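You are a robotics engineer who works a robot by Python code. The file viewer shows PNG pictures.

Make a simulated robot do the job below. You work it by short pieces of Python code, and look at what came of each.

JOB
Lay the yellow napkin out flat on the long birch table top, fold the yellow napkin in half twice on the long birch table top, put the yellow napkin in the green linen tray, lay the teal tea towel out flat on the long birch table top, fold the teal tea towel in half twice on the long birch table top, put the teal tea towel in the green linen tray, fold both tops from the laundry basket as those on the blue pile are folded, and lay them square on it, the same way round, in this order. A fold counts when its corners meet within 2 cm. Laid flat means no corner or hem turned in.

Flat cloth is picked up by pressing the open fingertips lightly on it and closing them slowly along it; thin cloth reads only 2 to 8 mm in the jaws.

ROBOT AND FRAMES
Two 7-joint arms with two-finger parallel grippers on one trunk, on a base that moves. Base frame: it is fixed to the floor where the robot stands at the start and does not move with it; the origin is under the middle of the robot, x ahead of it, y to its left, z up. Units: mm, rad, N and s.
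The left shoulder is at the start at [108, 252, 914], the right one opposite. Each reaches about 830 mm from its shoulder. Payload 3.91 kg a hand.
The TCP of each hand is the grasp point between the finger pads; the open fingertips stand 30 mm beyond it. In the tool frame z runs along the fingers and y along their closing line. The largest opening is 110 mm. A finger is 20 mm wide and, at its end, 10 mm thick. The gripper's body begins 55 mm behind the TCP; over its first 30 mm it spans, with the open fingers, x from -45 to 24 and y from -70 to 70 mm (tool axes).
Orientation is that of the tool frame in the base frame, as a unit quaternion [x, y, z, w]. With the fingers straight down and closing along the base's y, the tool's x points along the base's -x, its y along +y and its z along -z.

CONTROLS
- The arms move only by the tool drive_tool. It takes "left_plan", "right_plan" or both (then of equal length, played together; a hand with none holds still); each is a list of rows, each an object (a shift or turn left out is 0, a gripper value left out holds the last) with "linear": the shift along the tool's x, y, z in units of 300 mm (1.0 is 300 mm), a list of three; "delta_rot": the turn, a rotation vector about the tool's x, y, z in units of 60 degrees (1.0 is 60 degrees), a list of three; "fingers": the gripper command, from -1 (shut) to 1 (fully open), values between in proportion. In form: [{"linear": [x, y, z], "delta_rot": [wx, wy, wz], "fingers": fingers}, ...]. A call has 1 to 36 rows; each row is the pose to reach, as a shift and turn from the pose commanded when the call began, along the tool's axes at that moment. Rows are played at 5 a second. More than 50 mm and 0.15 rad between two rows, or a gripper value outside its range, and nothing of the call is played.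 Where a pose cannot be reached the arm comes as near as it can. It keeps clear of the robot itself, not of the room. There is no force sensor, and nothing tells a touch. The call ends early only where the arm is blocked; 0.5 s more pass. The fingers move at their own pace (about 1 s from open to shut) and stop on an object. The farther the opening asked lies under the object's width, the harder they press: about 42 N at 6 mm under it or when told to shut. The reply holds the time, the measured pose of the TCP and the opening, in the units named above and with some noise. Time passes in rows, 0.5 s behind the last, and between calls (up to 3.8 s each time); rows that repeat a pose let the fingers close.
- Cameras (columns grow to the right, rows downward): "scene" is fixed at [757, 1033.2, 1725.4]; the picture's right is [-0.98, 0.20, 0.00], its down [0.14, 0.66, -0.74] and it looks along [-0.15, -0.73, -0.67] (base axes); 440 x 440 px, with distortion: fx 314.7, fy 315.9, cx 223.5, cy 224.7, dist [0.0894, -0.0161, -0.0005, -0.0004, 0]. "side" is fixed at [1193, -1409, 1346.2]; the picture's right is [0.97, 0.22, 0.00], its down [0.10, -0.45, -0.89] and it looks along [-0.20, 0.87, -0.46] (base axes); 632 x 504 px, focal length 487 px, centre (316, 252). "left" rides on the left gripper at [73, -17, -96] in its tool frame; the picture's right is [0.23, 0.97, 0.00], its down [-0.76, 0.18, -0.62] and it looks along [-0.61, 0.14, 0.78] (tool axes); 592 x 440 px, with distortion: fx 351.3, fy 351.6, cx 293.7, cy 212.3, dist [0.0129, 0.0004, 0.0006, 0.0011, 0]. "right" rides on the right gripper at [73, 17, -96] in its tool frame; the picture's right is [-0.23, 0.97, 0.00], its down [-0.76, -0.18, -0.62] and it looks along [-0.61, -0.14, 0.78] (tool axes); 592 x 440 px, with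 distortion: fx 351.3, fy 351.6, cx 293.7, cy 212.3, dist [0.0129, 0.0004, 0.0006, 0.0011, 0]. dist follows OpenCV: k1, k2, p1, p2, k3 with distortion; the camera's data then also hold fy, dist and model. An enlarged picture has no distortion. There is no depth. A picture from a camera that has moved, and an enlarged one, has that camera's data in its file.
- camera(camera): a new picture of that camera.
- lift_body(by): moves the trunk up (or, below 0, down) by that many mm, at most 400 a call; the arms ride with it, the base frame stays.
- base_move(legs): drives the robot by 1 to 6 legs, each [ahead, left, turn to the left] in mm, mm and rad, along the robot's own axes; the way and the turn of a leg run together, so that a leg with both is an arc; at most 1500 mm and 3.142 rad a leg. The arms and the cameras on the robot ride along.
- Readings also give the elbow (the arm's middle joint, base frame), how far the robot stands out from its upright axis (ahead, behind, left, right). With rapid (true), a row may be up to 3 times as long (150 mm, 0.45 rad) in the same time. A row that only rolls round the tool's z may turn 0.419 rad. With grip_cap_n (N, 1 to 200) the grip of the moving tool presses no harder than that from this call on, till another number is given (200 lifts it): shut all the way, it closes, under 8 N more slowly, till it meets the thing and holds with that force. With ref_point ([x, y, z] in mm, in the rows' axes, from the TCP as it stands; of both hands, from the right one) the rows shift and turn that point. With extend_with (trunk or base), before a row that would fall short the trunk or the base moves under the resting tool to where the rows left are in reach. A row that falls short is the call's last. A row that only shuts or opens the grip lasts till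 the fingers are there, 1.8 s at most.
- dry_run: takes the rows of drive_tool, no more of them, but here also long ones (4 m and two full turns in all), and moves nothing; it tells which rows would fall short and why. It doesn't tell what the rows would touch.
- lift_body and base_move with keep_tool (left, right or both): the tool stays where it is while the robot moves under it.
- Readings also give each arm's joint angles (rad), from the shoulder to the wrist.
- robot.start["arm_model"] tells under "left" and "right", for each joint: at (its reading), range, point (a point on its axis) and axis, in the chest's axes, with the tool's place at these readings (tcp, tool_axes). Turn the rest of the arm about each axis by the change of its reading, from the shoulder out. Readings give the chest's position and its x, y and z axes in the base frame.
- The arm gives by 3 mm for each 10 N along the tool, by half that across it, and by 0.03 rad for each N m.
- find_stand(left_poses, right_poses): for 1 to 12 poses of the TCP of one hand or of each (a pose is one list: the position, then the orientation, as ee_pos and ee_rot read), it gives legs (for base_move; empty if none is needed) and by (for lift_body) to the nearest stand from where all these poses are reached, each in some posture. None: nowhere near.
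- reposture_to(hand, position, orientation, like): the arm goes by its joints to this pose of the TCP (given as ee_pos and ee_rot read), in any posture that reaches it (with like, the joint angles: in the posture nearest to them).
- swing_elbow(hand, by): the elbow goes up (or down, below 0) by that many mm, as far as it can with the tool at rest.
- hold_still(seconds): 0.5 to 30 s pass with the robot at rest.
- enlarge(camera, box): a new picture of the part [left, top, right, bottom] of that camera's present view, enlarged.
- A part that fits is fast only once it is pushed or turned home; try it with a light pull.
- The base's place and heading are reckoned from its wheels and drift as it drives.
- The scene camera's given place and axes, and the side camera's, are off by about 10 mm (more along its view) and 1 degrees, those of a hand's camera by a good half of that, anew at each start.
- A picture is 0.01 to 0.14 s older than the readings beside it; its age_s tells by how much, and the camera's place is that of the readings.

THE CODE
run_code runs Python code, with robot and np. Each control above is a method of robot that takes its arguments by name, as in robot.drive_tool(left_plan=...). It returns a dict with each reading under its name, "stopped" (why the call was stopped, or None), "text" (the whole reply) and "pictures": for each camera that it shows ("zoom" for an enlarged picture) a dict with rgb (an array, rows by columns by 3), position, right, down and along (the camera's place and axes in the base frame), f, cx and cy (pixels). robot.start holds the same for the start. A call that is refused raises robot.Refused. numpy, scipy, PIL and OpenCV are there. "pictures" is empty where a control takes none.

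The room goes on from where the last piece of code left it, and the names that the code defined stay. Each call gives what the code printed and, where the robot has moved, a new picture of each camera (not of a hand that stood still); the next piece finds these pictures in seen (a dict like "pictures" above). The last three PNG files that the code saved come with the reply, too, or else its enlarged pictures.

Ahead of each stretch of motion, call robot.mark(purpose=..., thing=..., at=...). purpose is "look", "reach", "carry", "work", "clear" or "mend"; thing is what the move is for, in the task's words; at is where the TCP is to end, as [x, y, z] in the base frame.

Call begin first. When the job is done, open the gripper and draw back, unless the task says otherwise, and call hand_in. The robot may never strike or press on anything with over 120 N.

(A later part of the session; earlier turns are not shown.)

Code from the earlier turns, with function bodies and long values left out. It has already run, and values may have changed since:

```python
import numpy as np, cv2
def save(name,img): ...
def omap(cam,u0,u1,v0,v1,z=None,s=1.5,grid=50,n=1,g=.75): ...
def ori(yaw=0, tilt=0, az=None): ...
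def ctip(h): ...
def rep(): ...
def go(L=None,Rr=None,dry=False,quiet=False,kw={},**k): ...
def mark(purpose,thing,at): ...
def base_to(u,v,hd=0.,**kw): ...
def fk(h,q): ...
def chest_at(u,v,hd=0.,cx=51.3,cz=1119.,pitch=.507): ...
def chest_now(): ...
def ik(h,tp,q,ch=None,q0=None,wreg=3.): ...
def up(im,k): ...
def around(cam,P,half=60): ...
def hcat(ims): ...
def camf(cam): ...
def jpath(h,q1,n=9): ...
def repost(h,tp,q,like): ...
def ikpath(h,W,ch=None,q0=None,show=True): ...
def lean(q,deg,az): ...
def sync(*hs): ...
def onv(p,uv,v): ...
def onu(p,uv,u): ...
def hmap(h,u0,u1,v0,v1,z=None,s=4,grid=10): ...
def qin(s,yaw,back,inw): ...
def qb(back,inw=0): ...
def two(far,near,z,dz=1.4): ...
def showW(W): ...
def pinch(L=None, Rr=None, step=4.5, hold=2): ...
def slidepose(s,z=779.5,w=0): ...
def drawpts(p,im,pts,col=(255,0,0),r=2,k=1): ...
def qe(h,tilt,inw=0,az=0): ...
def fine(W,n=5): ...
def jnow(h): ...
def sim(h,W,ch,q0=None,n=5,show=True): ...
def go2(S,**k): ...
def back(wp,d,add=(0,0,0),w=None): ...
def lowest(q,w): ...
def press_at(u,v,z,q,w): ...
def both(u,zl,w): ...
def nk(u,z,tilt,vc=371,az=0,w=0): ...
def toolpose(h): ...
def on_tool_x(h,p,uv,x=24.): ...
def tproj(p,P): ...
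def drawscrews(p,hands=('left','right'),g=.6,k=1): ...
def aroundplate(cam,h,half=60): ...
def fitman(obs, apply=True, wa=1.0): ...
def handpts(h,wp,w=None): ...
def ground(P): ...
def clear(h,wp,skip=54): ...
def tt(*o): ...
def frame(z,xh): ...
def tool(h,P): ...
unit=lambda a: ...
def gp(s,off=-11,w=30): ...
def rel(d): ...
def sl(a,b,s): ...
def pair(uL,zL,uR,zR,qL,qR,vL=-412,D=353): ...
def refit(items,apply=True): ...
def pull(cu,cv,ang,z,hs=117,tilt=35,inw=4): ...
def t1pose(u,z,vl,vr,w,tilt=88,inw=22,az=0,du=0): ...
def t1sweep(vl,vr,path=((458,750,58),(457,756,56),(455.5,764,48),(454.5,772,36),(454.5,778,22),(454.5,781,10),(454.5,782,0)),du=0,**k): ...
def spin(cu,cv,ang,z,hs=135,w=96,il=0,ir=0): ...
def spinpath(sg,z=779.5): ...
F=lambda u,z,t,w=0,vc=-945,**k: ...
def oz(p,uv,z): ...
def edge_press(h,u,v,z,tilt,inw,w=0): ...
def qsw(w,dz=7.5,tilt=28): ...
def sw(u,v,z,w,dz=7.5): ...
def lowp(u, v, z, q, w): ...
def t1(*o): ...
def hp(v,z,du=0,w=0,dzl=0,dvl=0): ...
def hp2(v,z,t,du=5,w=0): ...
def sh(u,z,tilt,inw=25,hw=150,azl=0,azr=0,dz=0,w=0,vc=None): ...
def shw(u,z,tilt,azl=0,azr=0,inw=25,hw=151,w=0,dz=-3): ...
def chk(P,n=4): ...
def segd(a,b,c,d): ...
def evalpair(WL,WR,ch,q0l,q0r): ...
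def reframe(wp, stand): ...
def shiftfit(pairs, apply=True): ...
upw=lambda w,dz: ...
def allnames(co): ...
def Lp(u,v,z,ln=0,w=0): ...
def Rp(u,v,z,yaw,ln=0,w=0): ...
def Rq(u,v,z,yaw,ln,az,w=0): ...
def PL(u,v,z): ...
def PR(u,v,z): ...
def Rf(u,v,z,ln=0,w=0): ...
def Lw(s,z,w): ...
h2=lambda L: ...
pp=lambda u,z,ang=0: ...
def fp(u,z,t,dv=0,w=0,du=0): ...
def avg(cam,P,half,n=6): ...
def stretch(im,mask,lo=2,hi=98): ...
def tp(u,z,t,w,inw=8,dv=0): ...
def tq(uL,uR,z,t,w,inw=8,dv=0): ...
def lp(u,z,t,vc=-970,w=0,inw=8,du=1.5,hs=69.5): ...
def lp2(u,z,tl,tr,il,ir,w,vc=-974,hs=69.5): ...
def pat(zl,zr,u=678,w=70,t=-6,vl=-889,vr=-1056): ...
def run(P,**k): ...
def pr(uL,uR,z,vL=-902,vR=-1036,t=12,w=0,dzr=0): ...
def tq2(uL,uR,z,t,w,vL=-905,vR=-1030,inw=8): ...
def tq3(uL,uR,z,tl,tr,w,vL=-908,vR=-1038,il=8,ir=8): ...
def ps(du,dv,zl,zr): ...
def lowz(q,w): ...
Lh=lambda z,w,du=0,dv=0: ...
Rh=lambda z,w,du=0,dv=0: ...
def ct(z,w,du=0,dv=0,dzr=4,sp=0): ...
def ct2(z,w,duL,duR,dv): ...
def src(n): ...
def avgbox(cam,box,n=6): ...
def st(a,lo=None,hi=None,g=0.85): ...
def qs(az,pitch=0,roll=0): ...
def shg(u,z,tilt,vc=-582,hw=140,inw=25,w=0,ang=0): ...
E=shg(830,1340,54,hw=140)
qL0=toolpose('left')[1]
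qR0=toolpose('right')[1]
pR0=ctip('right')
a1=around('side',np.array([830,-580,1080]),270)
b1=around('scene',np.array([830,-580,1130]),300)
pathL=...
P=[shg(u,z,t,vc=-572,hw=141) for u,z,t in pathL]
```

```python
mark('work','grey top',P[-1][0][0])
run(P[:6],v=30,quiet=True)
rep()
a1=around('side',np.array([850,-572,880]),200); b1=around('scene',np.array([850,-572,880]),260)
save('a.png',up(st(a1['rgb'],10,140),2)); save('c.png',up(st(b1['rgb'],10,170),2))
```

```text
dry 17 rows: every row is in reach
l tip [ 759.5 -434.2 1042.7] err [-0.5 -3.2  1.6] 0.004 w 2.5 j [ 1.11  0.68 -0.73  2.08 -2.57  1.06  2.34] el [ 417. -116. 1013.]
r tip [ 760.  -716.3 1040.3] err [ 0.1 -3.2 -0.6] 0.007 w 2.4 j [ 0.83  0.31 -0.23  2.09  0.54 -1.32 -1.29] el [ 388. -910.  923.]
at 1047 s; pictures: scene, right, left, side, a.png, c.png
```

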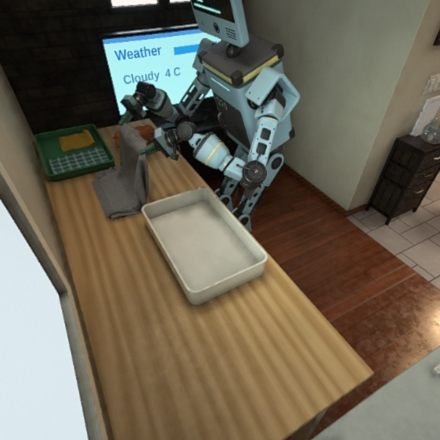

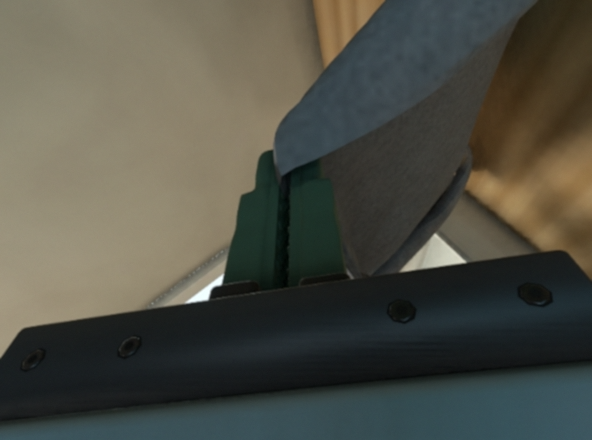

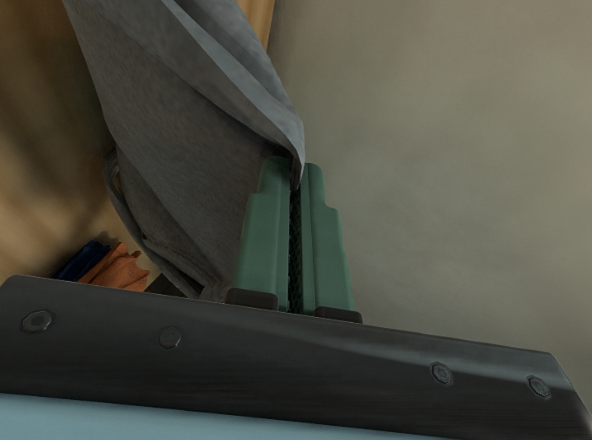

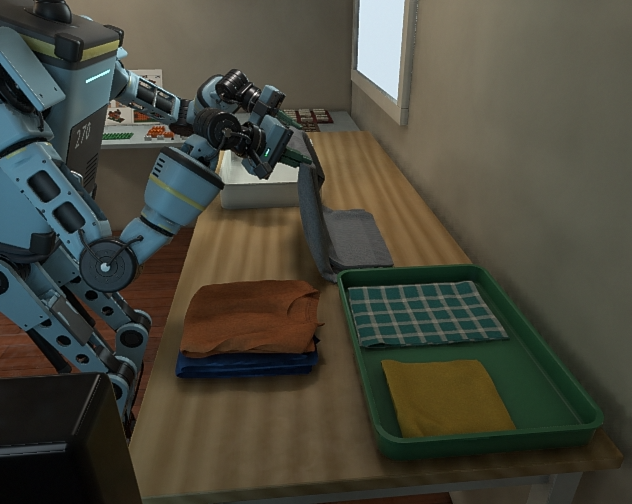

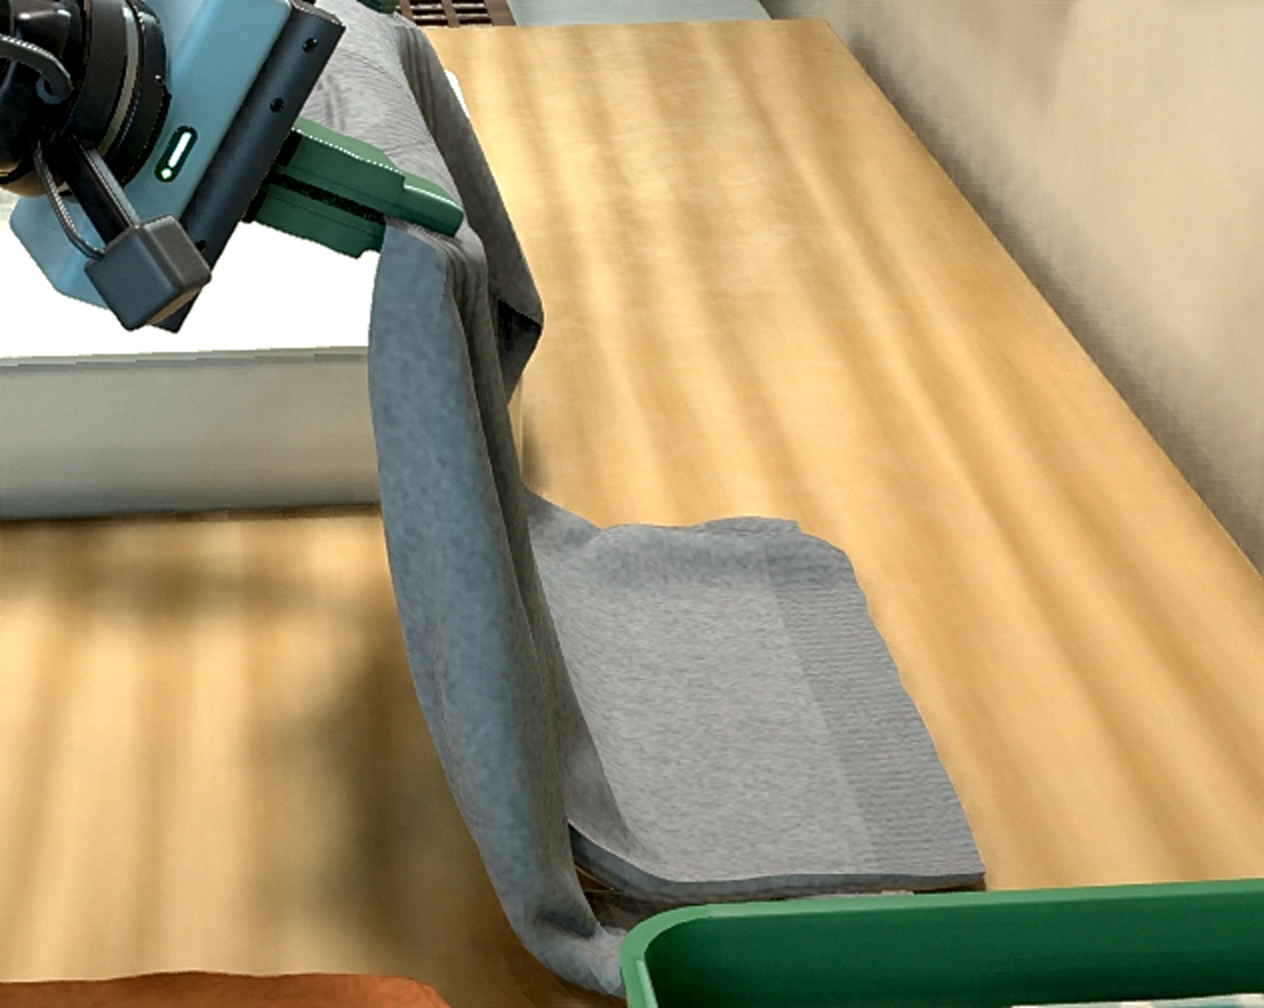

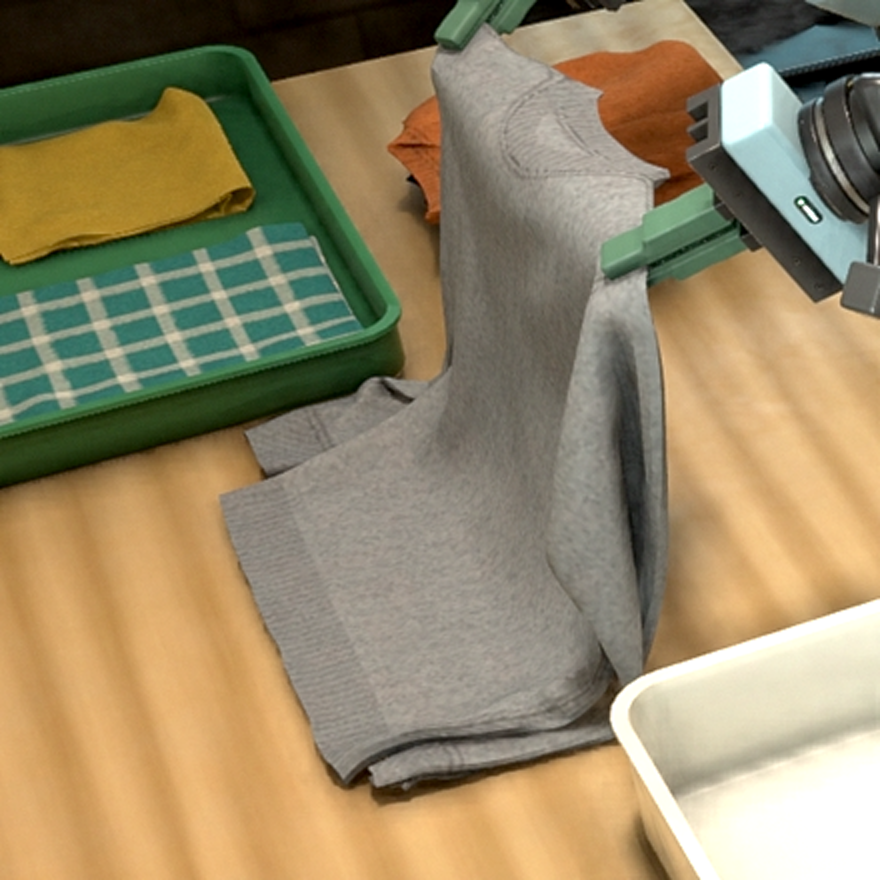

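```python
run(P[6:],v=28,quiet=True)
rep()
im=omap('scene',440,1020,-860,-300,s=1.6,n=2); save('a.png',im)
b1=around('scene',np.array([720,-572,790]),270); save('c.png',up(st(b1['rgb'],10,170),2))
a1=around('side',np.array([720,-572,790]),200); save('b.png',up(st(a1['rgb'],10,140),2))
```

```text
dry 14 rows: every row is in reach
l tip [ 495.6 -432.8  793.7] err [-1.4 -1.9  0.3] 0.004 w 2.5 j [-0.21  0.28 -0.27  2.37 -2.87  0.88  1.72] el [  66. -226.  904.]
r tip [ 496.8 -715.5  793.5] err [-0.2 -2.5  0. ] 0.004 w 2.4 j [-0.22  0.39 -0.24  2.37  0.32 -0.82 -1.35] el [  72. -937.  918.]
at 1051 s; pictures: scene, right, left, side, a.png, c.png, b.png
```

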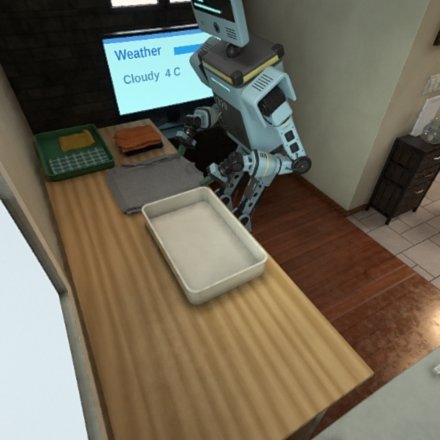

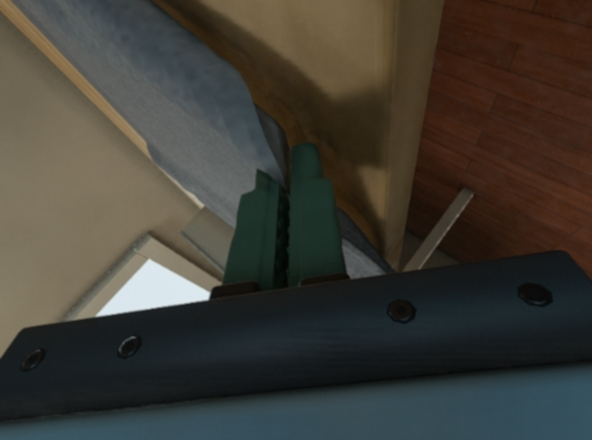

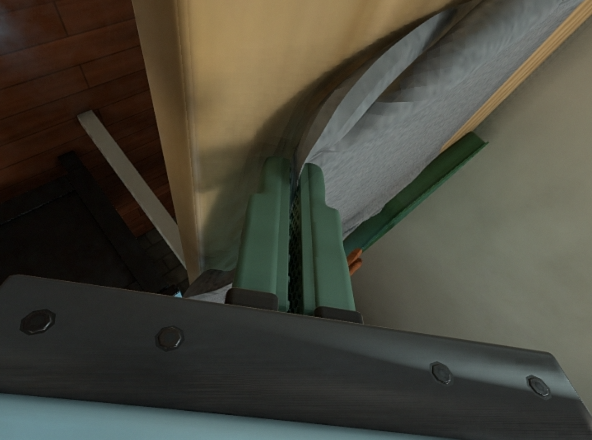

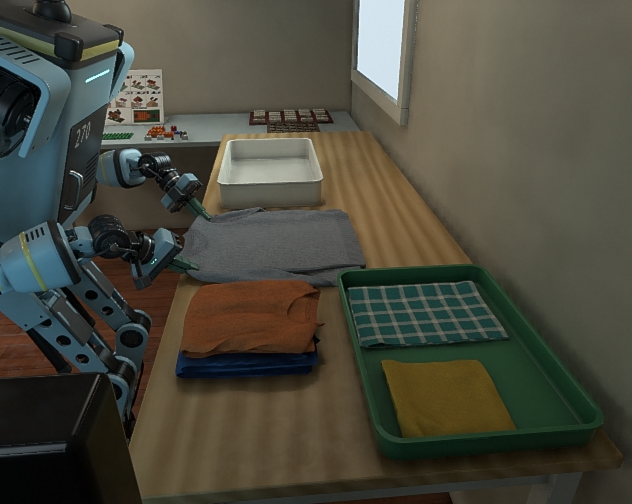

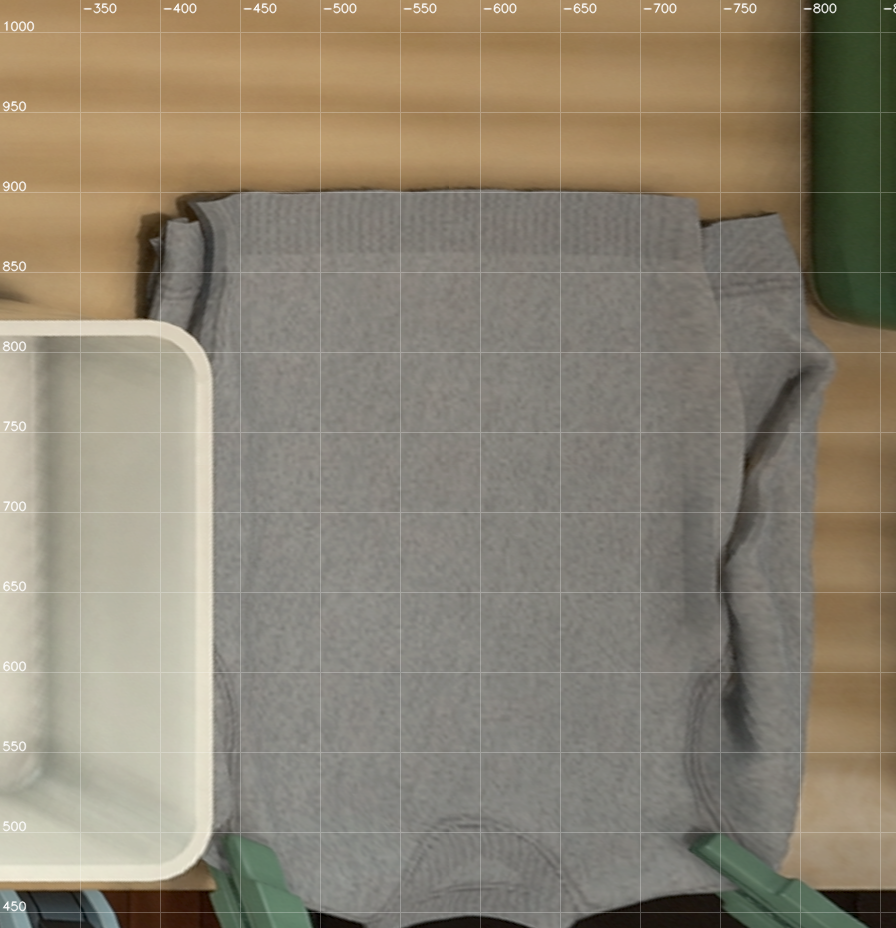

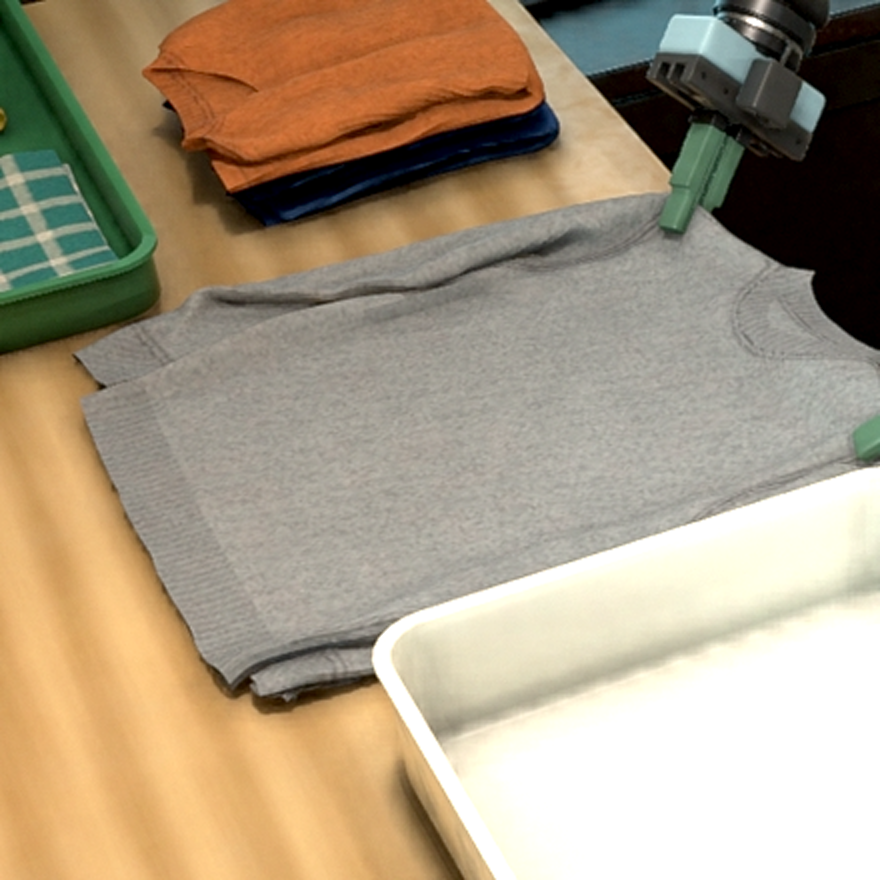

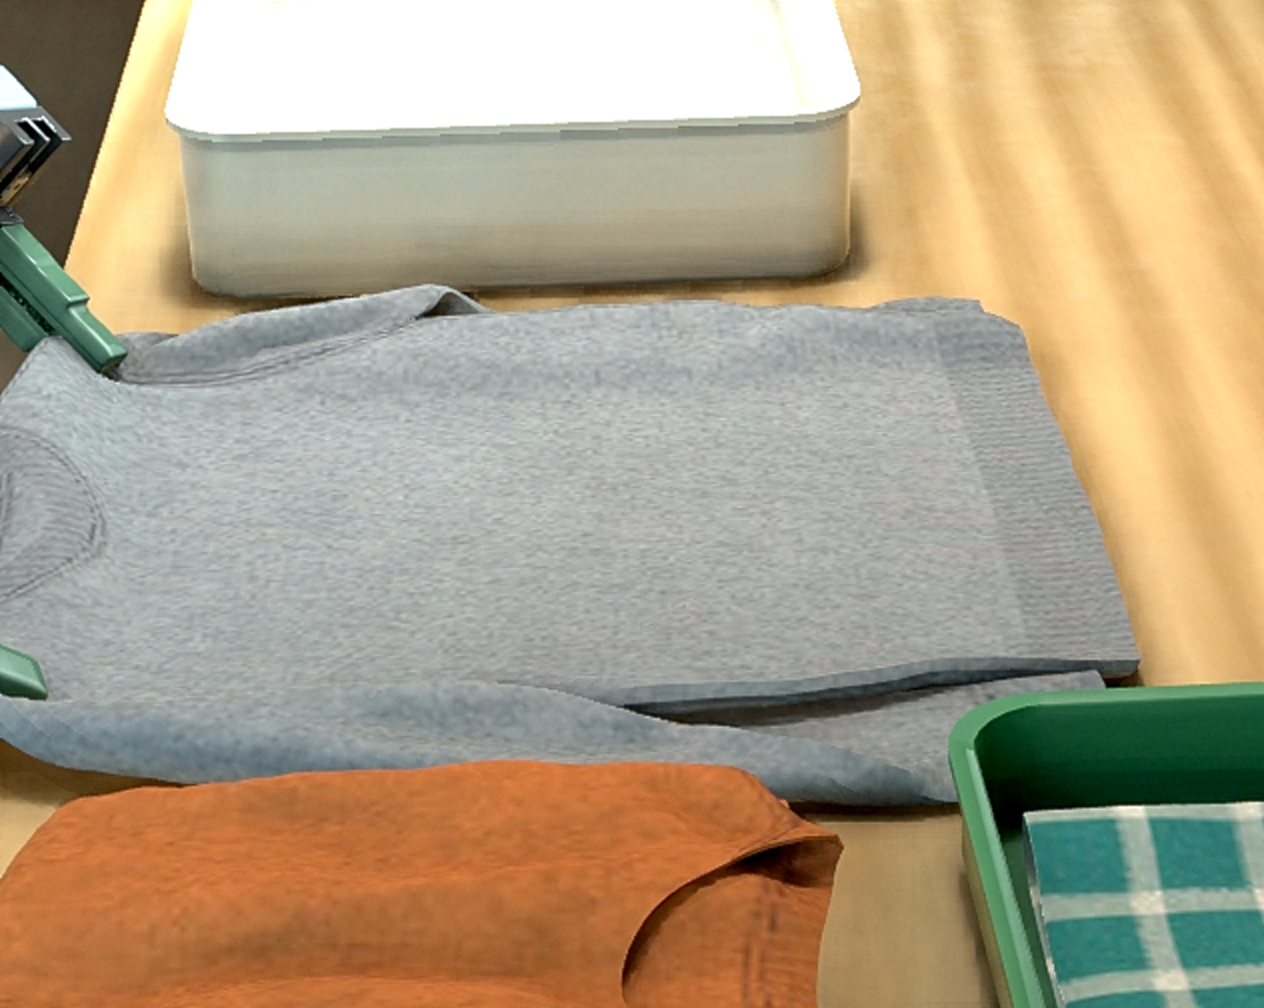

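```python
def rel2(u,z,hw,tilt,inw,w,azl=0,azr=0,vc=-572):
    return ((np.array([u,vc+hw,z]),qe('left',tilt,inw,azl),w),(np.array([u,vc-hw,z]),qe('right',tilt,inw,azr),w))
P=[rel2(494,799,142,46,27,16),rel2(470,801,152,44,35,22),rel2(452,803,162,42,41,22),rel2(455,850,175,34,42,30),rel2(500,920,180,25,36,40)]
r=go(L=[p[0] for p in P],Rr=[p[1] for p in P],dry=True,v=22,vw=6)
print(chk(P))
ch=chest_now()
e,res=sim('left',[(ctip('left'),toolpose('left')[1])]+[p[0][:2] for p in P],ch)
```

```text
dry 13 rows: left hand would fall short: row 10, 11, 12, 13 (row 10: joint 4 at its end (1 is at the shoulder); short by 21.0 mm and 0.052 rad; the last pose is in reach with the trunk moved by 50.0 mm; with extend_with the robot looks for a place from which the rows are in reach)
right hand would fall short: row 10, 11, 12, 13 (row 10: joint 4 at its end (1 is at the shoulder); short by 10.0 mm and 0.017 rad; the last pose is in reach with the trunk moved by 50.0 mm; with extend_with the robot looks for a place from which the rows are in reach)
[('left', -1.3, (10.1, array([ 466., -411.,  790.]))), ('right', -1.4, (10.0, array([ 466., -733.,  790.])))]
l [ 497. -431.  794.] [-0.23  0.2  -0.21  2.37 -2.81  0.91  1.6 ] 0.0 [  58. -254.  905.]
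l [ 494. -430.  799.] [-0.24  0.22 -0.18  2.38 -2.73  0.91  1.56] 0.0 [  57. -246.  907.]
l [ 470. -420.  801.] [-0.29  0.3  -0.09  2.38 -2.42  0.9   1.43] 0.0 [  46. -216.  922.]
l [ 452. -410.  803.] [-0.33  0.36 -0.01  2.36 -2.17  0.91  1.31] 0.0 [  40. -196.  934.]
l [ 455. -397.  850.] [-0.23  0.42  0.08  2.46 -2.1   1.16  1.56] 4.9 [  72. -174.  926.]
l [ 500. -392.  920.] [ 0.24  0.62 -0.03  2.46 -2.01  1.48  2.09] 20.4 [ 214. -119.  922.]
at 1051 s; pictures: scene, side
```

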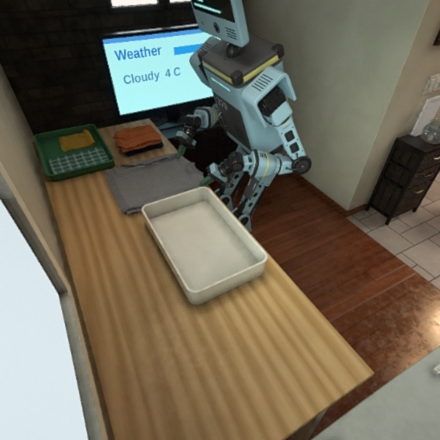

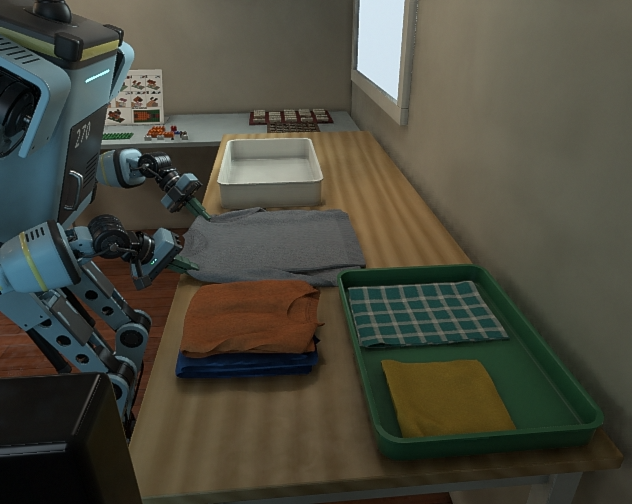

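```python
P=[rel2(494,800,142,46,27,15),rel2(470,803,152,44,35,20),rel2(450,805,163,40,41,22),rel2(465,850,175,22,40,30)]
print(chk(P))
mark('clear','grey top',P[-1][0][0])
run(P,v=20,vw=6,quiet=True)
rep()
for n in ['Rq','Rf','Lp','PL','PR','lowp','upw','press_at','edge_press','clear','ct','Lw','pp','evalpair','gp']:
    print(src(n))
```

```text
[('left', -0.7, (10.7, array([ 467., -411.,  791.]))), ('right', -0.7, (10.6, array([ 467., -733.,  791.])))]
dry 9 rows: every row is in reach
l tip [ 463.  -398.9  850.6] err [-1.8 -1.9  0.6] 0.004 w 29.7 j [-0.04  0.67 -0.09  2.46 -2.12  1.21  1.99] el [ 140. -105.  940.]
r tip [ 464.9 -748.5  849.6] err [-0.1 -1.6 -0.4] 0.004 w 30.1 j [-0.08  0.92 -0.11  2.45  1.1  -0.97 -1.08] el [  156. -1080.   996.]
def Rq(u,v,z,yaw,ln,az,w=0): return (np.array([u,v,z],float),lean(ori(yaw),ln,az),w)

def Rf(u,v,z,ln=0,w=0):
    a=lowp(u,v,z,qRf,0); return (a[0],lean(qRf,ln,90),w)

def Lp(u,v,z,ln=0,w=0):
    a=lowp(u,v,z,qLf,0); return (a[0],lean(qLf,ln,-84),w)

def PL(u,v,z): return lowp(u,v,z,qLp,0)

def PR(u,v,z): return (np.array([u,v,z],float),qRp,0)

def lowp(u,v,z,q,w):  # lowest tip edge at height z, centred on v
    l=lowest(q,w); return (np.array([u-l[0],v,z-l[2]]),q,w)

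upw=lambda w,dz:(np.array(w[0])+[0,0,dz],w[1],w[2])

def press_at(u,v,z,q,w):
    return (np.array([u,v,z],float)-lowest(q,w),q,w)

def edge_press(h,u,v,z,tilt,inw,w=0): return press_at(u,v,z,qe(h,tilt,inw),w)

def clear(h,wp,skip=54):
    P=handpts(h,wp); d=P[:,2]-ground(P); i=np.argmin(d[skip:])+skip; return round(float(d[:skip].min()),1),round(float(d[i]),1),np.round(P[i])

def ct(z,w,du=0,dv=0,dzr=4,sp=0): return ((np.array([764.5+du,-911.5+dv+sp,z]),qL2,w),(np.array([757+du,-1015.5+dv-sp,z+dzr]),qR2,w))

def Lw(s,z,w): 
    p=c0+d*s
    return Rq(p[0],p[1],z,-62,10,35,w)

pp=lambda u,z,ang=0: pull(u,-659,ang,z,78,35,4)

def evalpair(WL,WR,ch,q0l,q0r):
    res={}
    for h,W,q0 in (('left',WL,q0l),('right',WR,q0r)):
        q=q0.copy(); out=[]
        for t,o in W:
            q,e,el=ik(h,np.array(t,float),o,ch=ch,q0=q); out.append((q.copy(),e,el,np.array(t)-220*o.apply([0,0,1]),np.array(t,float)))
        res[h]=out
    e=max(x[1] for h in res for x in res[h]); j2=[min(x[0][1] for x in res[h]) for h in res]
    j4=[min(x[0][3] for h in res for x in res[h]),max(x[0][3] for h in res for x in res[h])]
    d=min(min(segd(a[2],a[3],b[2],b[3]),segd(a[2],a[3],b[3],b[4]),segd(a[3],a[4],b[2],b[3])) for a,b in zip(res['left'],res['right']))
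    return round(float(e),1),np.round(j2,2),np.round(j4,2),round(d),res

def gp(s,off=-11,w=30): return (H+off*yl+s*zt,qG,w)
at 1053 s; pictures: scene, right, left, side
```

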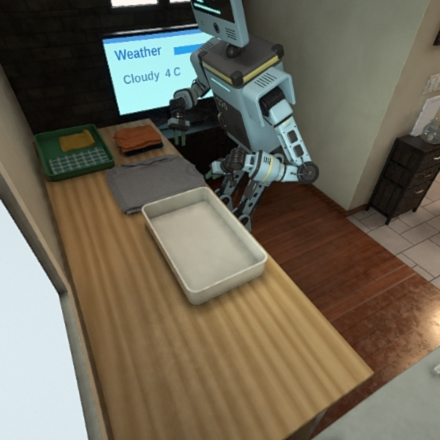

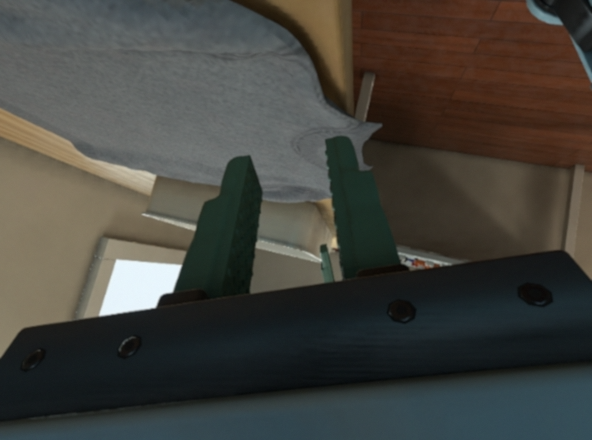

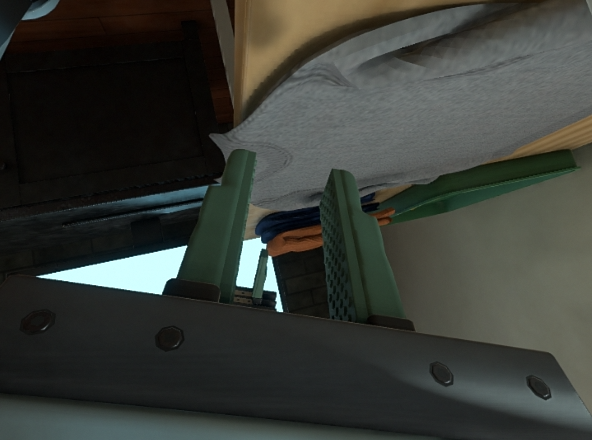

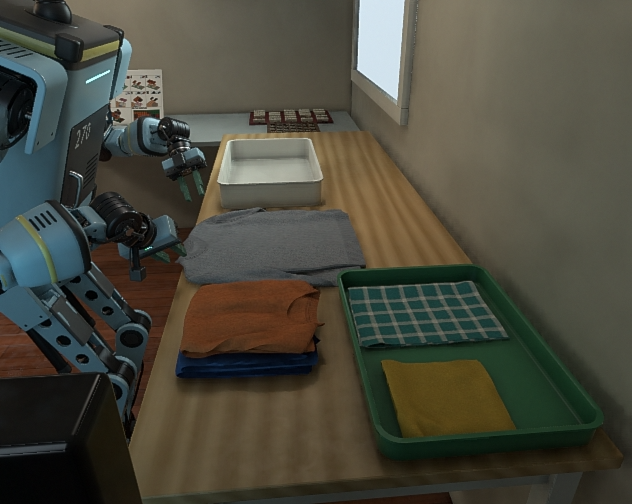

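```python
im1=omap('scene',420,940,-860,-320,z=784,s=1.7,n=2); im2=omap('side',420,940,-860,-320,z=784,s=1.7,n=2)
save('a.png',hcat([im1,im2]))
S1=avg('scene',np.array([680,-760,790]),170,5); D1=avg('side',np.array([680,-760,790]),190,5)
save('b.png',up(st(S1['rgb'],30,170),2)); save('c.png',up(st(D1['rgb'],20,140),2))
```

```text
at 1053 s; pictures: a.png, b.png, c.png
```

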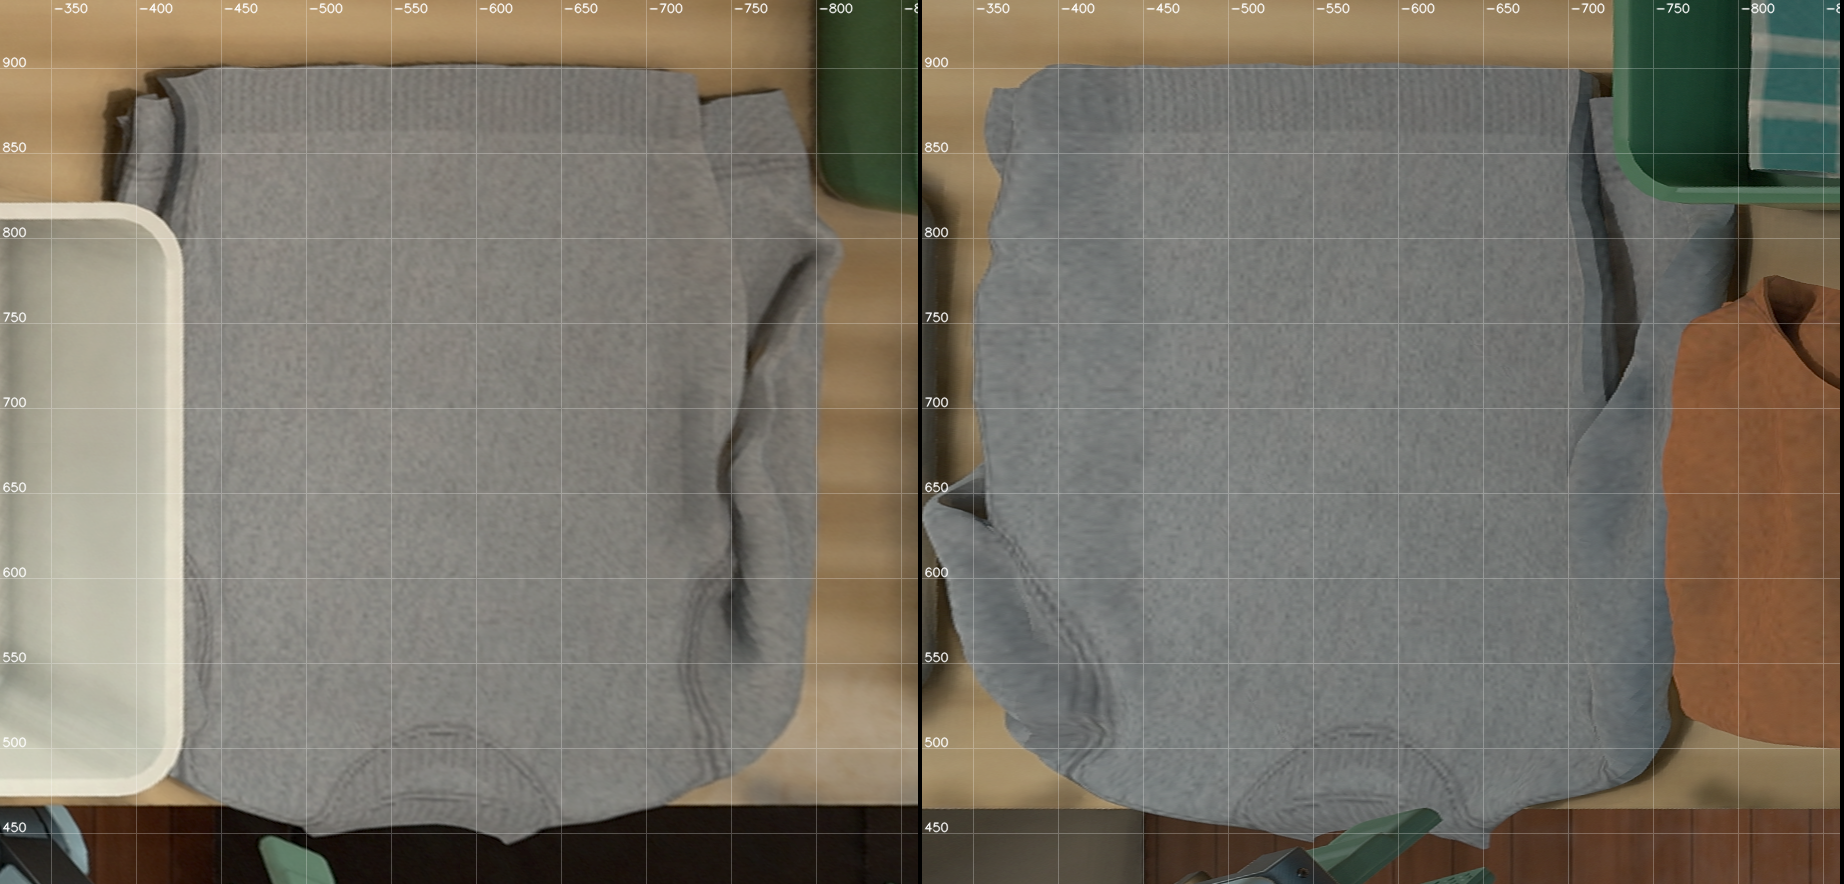

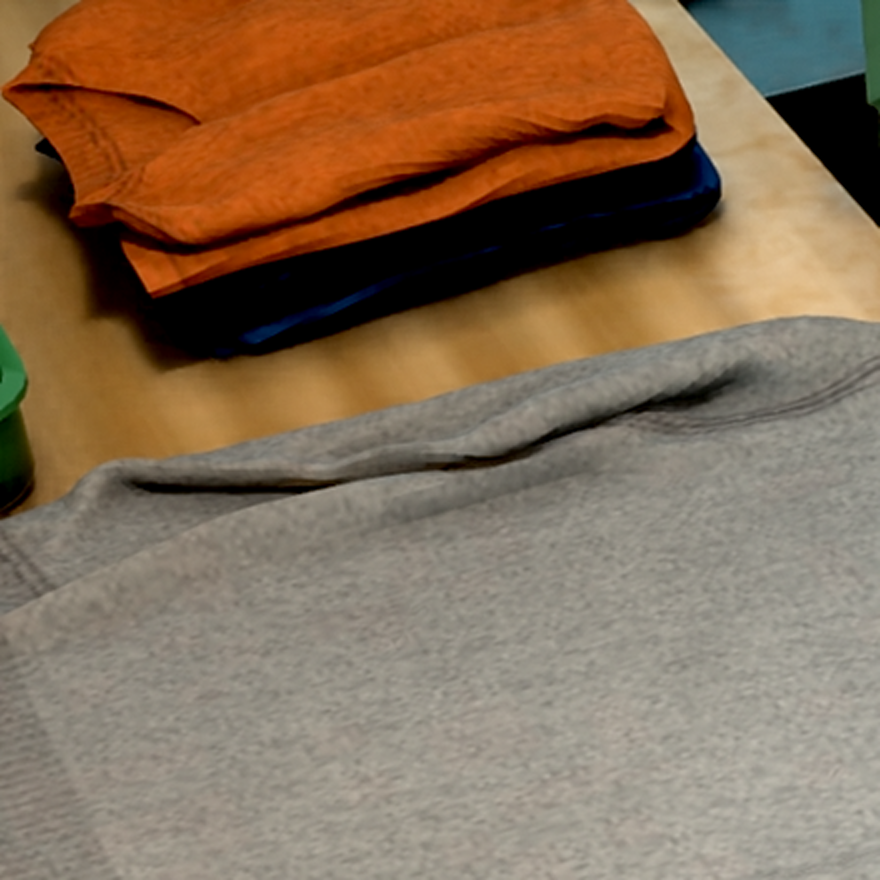

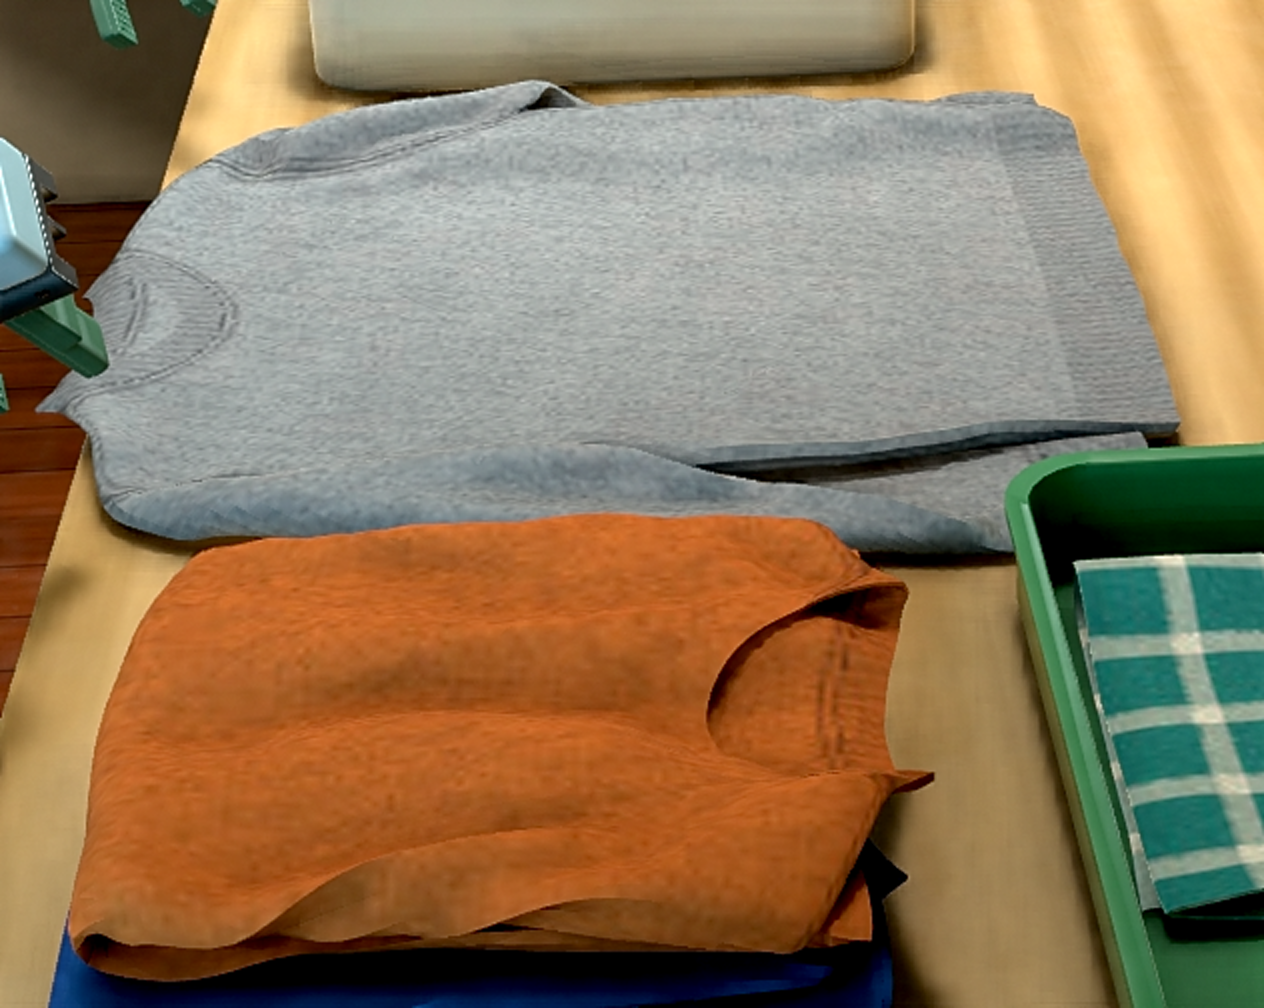

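```python
def foldR(vL,vR,z,ln,w=0,uL=872,uR=575,zr=None,yl=0,yr=0,tl=8):
    return ((np.array([uL,vL,z]),lean(lean(ori(yl),ln,-90),tl,0),w),(np.array([uR,vR,z if zr is None else zr]),lean(ori(yr),ln,-90),w))
seq=[foldR(-740,-762,900,0),foldR(-740,-762,782,5),foldR(-708,-738,783,5),foldR(-690,-715,820,15,zr=830),foldR(-660,-670,830,30,zr=845),foldR(-640,-635,805,48,zr=812),foldR(-600,-590,830,50)]
q0l=np.array([2.0,0.8,-2.0,1.2,1.7,-1.1,0.5]); q0r=np.array([1.5,1.0,-1.1,2.2,1.2,-1.2,0.8])
for stand in [(272,-480,-0.45),(272,-520,-0.45),(290,-520,-0.4),(280,-550,-0.35),(300,-560,-0.3)]:
    c=chest_at(*stand,26,1203,0.349)
    e,j2,j4,d,res=evalpair([s[0][:2] for s in seq],[s[1][:2] for s in seq],c,q0l,q0r)
    print(stand,e,j2,j4,d)
print(np.round([x[0] for x in res['left']],2)); print(np.round([x[0] for x in res['right']],2))
import inspect
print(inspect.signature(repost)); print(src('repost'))
```

```text
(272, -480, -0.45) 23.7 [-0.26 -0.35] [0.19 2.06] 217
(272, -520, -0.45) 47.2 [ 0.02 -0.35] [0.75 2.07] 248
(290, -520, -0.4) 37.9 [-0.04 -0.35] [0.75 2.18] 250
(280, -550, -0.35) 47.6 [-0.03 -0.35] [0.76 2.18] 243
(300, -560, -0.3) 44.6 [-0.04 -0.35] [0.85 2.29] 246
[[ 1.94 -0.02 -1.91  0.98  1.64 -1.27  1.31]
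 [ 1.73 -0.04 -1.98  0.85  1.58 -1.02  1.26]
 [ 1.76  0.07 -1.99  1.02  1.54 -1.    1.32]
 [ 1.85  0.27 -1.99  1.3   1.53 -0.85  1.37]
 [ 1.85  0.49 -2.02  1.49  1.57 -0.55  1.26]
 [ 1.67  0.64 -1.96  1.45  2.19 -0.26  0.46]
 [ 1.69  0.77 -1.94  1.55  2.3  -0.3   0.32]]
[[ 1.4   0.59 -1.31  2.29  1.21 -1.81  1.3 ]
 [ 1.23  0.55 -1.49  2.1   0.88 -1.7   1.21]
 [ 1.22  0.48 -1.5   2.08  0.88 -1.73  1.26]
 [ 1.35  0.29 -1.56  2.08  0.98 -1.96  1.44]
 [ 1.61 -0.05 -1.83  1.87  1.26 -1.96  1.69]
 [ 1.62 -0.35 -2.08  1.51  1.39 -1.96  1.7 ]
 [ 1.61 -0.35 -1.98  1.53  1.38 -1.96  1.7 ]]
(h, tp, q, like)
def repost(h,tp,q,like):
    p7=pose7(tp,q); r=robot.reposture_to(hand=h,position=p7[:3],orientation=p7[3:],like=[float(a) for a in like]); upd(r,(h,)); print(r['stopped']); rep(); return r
at 1053 s; pictures: none, as the robot has not moved
```

```python
def foldR(vL,vR,z,ln,w=0,uL=872,uR=575,zr=None,yl=0,yr=0,tl=8,lr=0,wr=None):
    return ((np.array([uL,vL,z],float),lean(lean(ori(yl),ln,-90),tl,0),w),(np.array([uR,vR,z if zr is None else zr],float),lean(ori(yr),lr,-90),w if wr is None else wr))
seq=[foldR(-740,-762,900,8),foldR(-740,-762,782,8),foldR(-708,-738,783,8),foldR(-690,-715,820,15,zr=830),foldR(-660,-670,830,30,zr=845),foldR(-640,-635,805,48,zr=812),foldR(-600,-590,830,50)]
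for stand in [(272,-480,-0.45),(272,-520,-0.45),(290,-520,-0.4),(280,-550,-0.35),(280,-550,-0.45),(300,-560,-0.3),(270,-590,-0.3)]:
    c=chest_at(*stand,26,1203,0.349)
    e,j2,j4,d,res=evalpair([s[0][:2] for s in seq],[s[1][:2] for s in seq],c,q0l,q0r)
    print(stand,e,j2,j4,d, np.round(min(x[0][5] for x in res['right']),2))
```

```text
(272, -480, -0.45) 0.0 [-0.14  0.15] [0.45 2.06] 250 -1.77
(272, -520, -0.45) 0.0 [0.07 0.04] [0.82 2.07] 264 -1.79
(290, -520, -0.4) 0.0 [0.01 0.1 ] [0.83 2.18] 265 -1.79
(280, -550, -0.35) 0.0 [0.01 0.05] [0.83 2.18] 261 -1.8
(280, -550, -0.45) 0.0 [ 0.19 -0.03] [1.04 2.09] 268 -1.81
(300, -560, -0.3) 0.0 [-0.    0.08] [0.91 2.29] 265 -1.81
(270, -590, -0.3) 0.0 [ 0.05 -0.02] [0.88 2.16] 258 -1.82
at 1053 s; pictures: none, as the robot has not moved
```

```python
standR=(280,-548,-0.38)
hov=foldR(-738,-760,880,8,w=66,wr=58)
Rh_=reframe(hov[1],standR); print(Rh_[0])
P=[((np.array([520,-405,905.]),qe('left',14,36),36),(np.array([510,-745,870.]),sl(toolpose('right')[1],Rh_[1],0.45),44)),
   ((np.array([600,-420,965.]),qe('left',22,30),45),Rh_)]
print(chk(P))
mark('reach','grey top',hov[1][0])
run(P,v=38,vr=0.14,vw=10,quiet=True)
r=base_to(*standR)
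rep()
```

```text
[ 523.62251276 -649.73472163  880.        ]
[('left', 71.4, (69.4, array([ 527., -327.,  935.]))), ('right', 69.4, (94.5, array([ 490., -772.,  875.])))]
dry 12 rows: every row is in reach
base (array([ 281.1988946 , -549.43237043]), np.float64(-0.3926345296277841)) None
l tip [ 728.9 -581.6  965.5] err [0. 0. 0.] 0.000 w 45.0 j [ 0.78  0.56 -0.35  2.3  -2.13  1.69  2.38] el [ 616. -234.  942.]
r tip [ 571.8 -765.6  878.9] err [0. 0. 0.] 0.000 w 57.1 j [ 1.14  0.42 -1.06  2.14  0.99 -2.01  1.02] el [ 397. -994.  984.]
at 1058 s; pictures: scene, right, left, side
```

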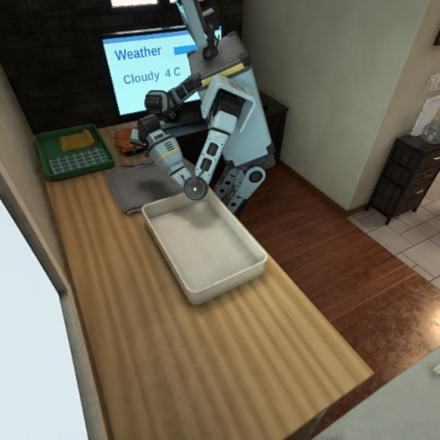

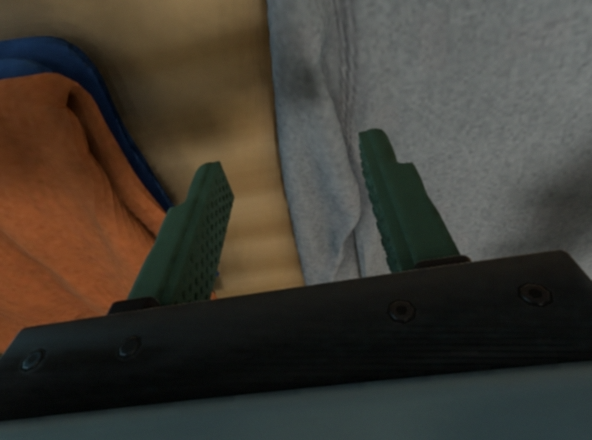

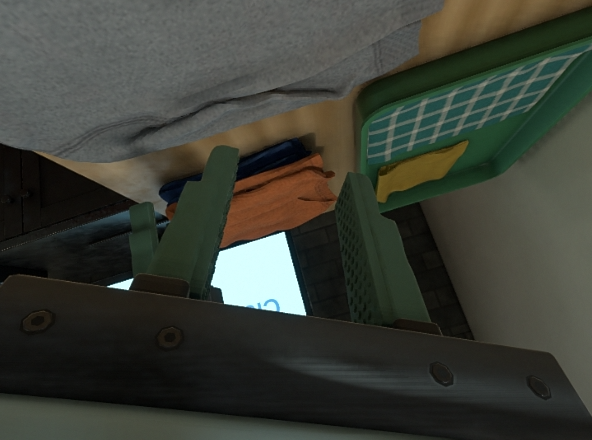

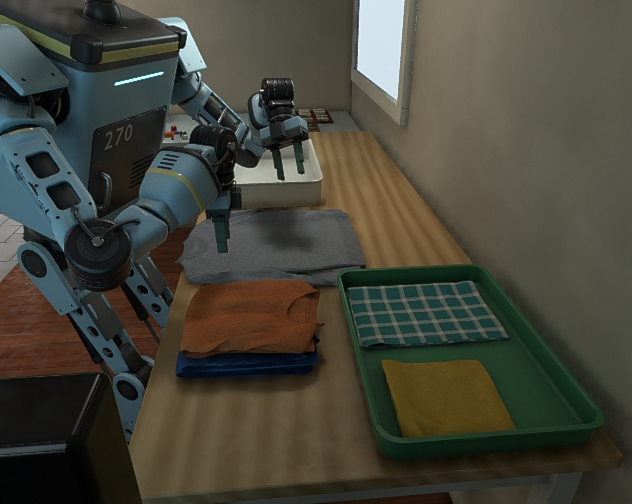

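```python
ch=chest_now()
hovL=(np.array([868,-725,915.]),lean(lean(ori(0),8,-90),8,0),66)
qt,e,el=ik('left',hovL[0],hovL[1],ch=ch,q0=np.array([2.0,0.3,-1.9,1.2,1.6,-1.2,1.2])); print(np.round(qt,2),e,el)
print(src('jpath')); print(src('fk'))
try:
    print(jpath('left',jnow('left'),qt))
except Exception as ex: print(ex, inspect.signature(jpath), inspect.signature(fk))
```

```text
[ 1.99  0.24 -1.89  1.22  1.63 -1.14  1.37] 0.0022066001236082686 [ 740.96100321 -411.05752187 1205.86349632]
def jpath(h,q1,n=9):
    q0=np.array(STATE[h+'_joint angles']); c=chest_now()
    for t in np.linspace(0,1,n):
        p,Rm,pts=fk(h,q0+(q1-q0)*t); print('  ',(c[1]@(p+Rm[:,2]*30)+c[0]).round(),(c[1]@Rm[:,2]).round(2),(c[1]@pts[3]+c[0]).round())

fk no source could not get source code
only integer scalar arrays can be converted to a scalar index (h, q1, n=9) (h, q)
at 1058 s; pictures: none, as the robot has not moved
```

```python
jpath('left',qt,11)
print(jnow('left'))
```

```text
[ 728. -582.  964.] [ 0.11 -0.59 -0.8 ] [ 614. -234.  943.]
   [ 660. -664. 1009.] [-0.26 -0.77 -0.58] [ 638. -258.  955.]
   [ 609. -713. 1075.] [-0.53 -0.81 -0.27] [ 660. -281.  972.]
   [ 597. -749. 1142.] [-0.61 -0.79  0.06] [ 681. -303.  992.]
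   [ 625. -791. 1186.] [-0.5  -0.82  0.29] [ 699. -324. 1015.]
   [ 681. -841. 1188.] [-0.27 -0.91  0.33] [ 714. -343. 1042.]
   [ 746. -883. 1144.] [-0.01 -0.99  0.16] [ 726. -361. 1071.]
   [ 805. -896. 1068.] [ 0.2  -0.97 -0.17] [ 735. -376. 1103.]
   [ 849. -867.  987.] [ 0.31 -0.79 -0.54] [ 740. -390. 1136.]
   [ 871. -803.  930.] [ 0.29 -0.48 -0.83] [ 742. -402. 1171.]
   [ 868. -725.  915.] [ 0.14 -0.14 -0.98] [ 741. -411. 1206.]
[ 0.78   0.555 -0.346  2.304 -2.129  1.691  2.384]
at 1058 s; pictures: none, as the robot has not moved
```

```python
tL,qL=toolpose('left'); tL=ctip('left')
def jp2(h,q0,q1,n=7):
    c=chest_now()
    for t in np.linspace(0,1,n):
        p,Rm,pts=fk(h,q0+(q1-q0)*t); print('  ',(c[1]@(p+Rm[:,2]*30)+c[0]).round(),(c[1]@Rm[:,2]).round(2),(c[1]@pts[3]+c[0]).round())
for g in ([2.0,1.1,-1.7,2.3,-1.5,0.5,2.0],[2.4,1.0,-2.0,2.3,-1.2,0.4,2.0]):
    qm,e,el=ik('left',tL,qL,ch=ch,q0=np.array(g)); print(np.round(qm,2),round(e,2),np.round(el))
    jp2('left',qm,qt)
```

```text
[ 1.93  1.07 -1.76  2.3  -1.89  0.82  2.8 ] 0.01 [ 694. -148. 1189.]
   [ 729. -582.  965.] [ 0.11 -0.58 -0.8 ] [ 694. -148. 1189.]
   [ 701. -664. 1005.] [-0.18 -0.79 -0.59] [ 717. -188. 1191.]
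   [ 748. -738. 1062.] [-0.11 -0.95 -0.3 ] [ 734. -230. 1193.]
   [ 847. -780. 1077.] [ 0.23 -0.95 -0.21] [ 745. -275. 1196.]
   [ 932. -777. 1034.] [ 0.53 -0.75 -0.41] [ 750. -320. 1199.]
   [ 943. -747.  961.] [ 0.51 -0.43 -0.75] [ 749. -366. 1203.]
   [ 868. -725.  915.] [ 0.14 -0.14 -0.98] [ 741. -411. 1206.]
[ 2.24  1.   -2.12  2.3  -1.89  0.65  2.89] 0.02 [ 698. -161. 1241.]
   [ 729. -582.  965.] [ 0.11 -0.58 -0.8 ] [ 698. -161. 1241.]
   [ 719. -658. 1001.] [-0.11 -0.77 -0.63] [ 718. -199. 1243.]
   [ 774. -731. 1053.] [-0.   -0.93 -0.38] [ 734. -240. 1241.]
   [ 871. -768. 1074.] [ 0.32 -0.91 -0.27] [ 744. -282. 1236.]
   [ 950. -761. 1040.] [ 0.59 -0.68 -0.43] [ 749. -325. 1228.]
   [ 953. -735.  968.] [ 0.55 -0.37 -0.75] [ 748. -369. 1218.]
   [ 868. -725.  915.] [ 0.14 -0.14 -0.98] [ 741. -411. 1206.]
at 1058 s; pictures: none, as the robot has not moved
```

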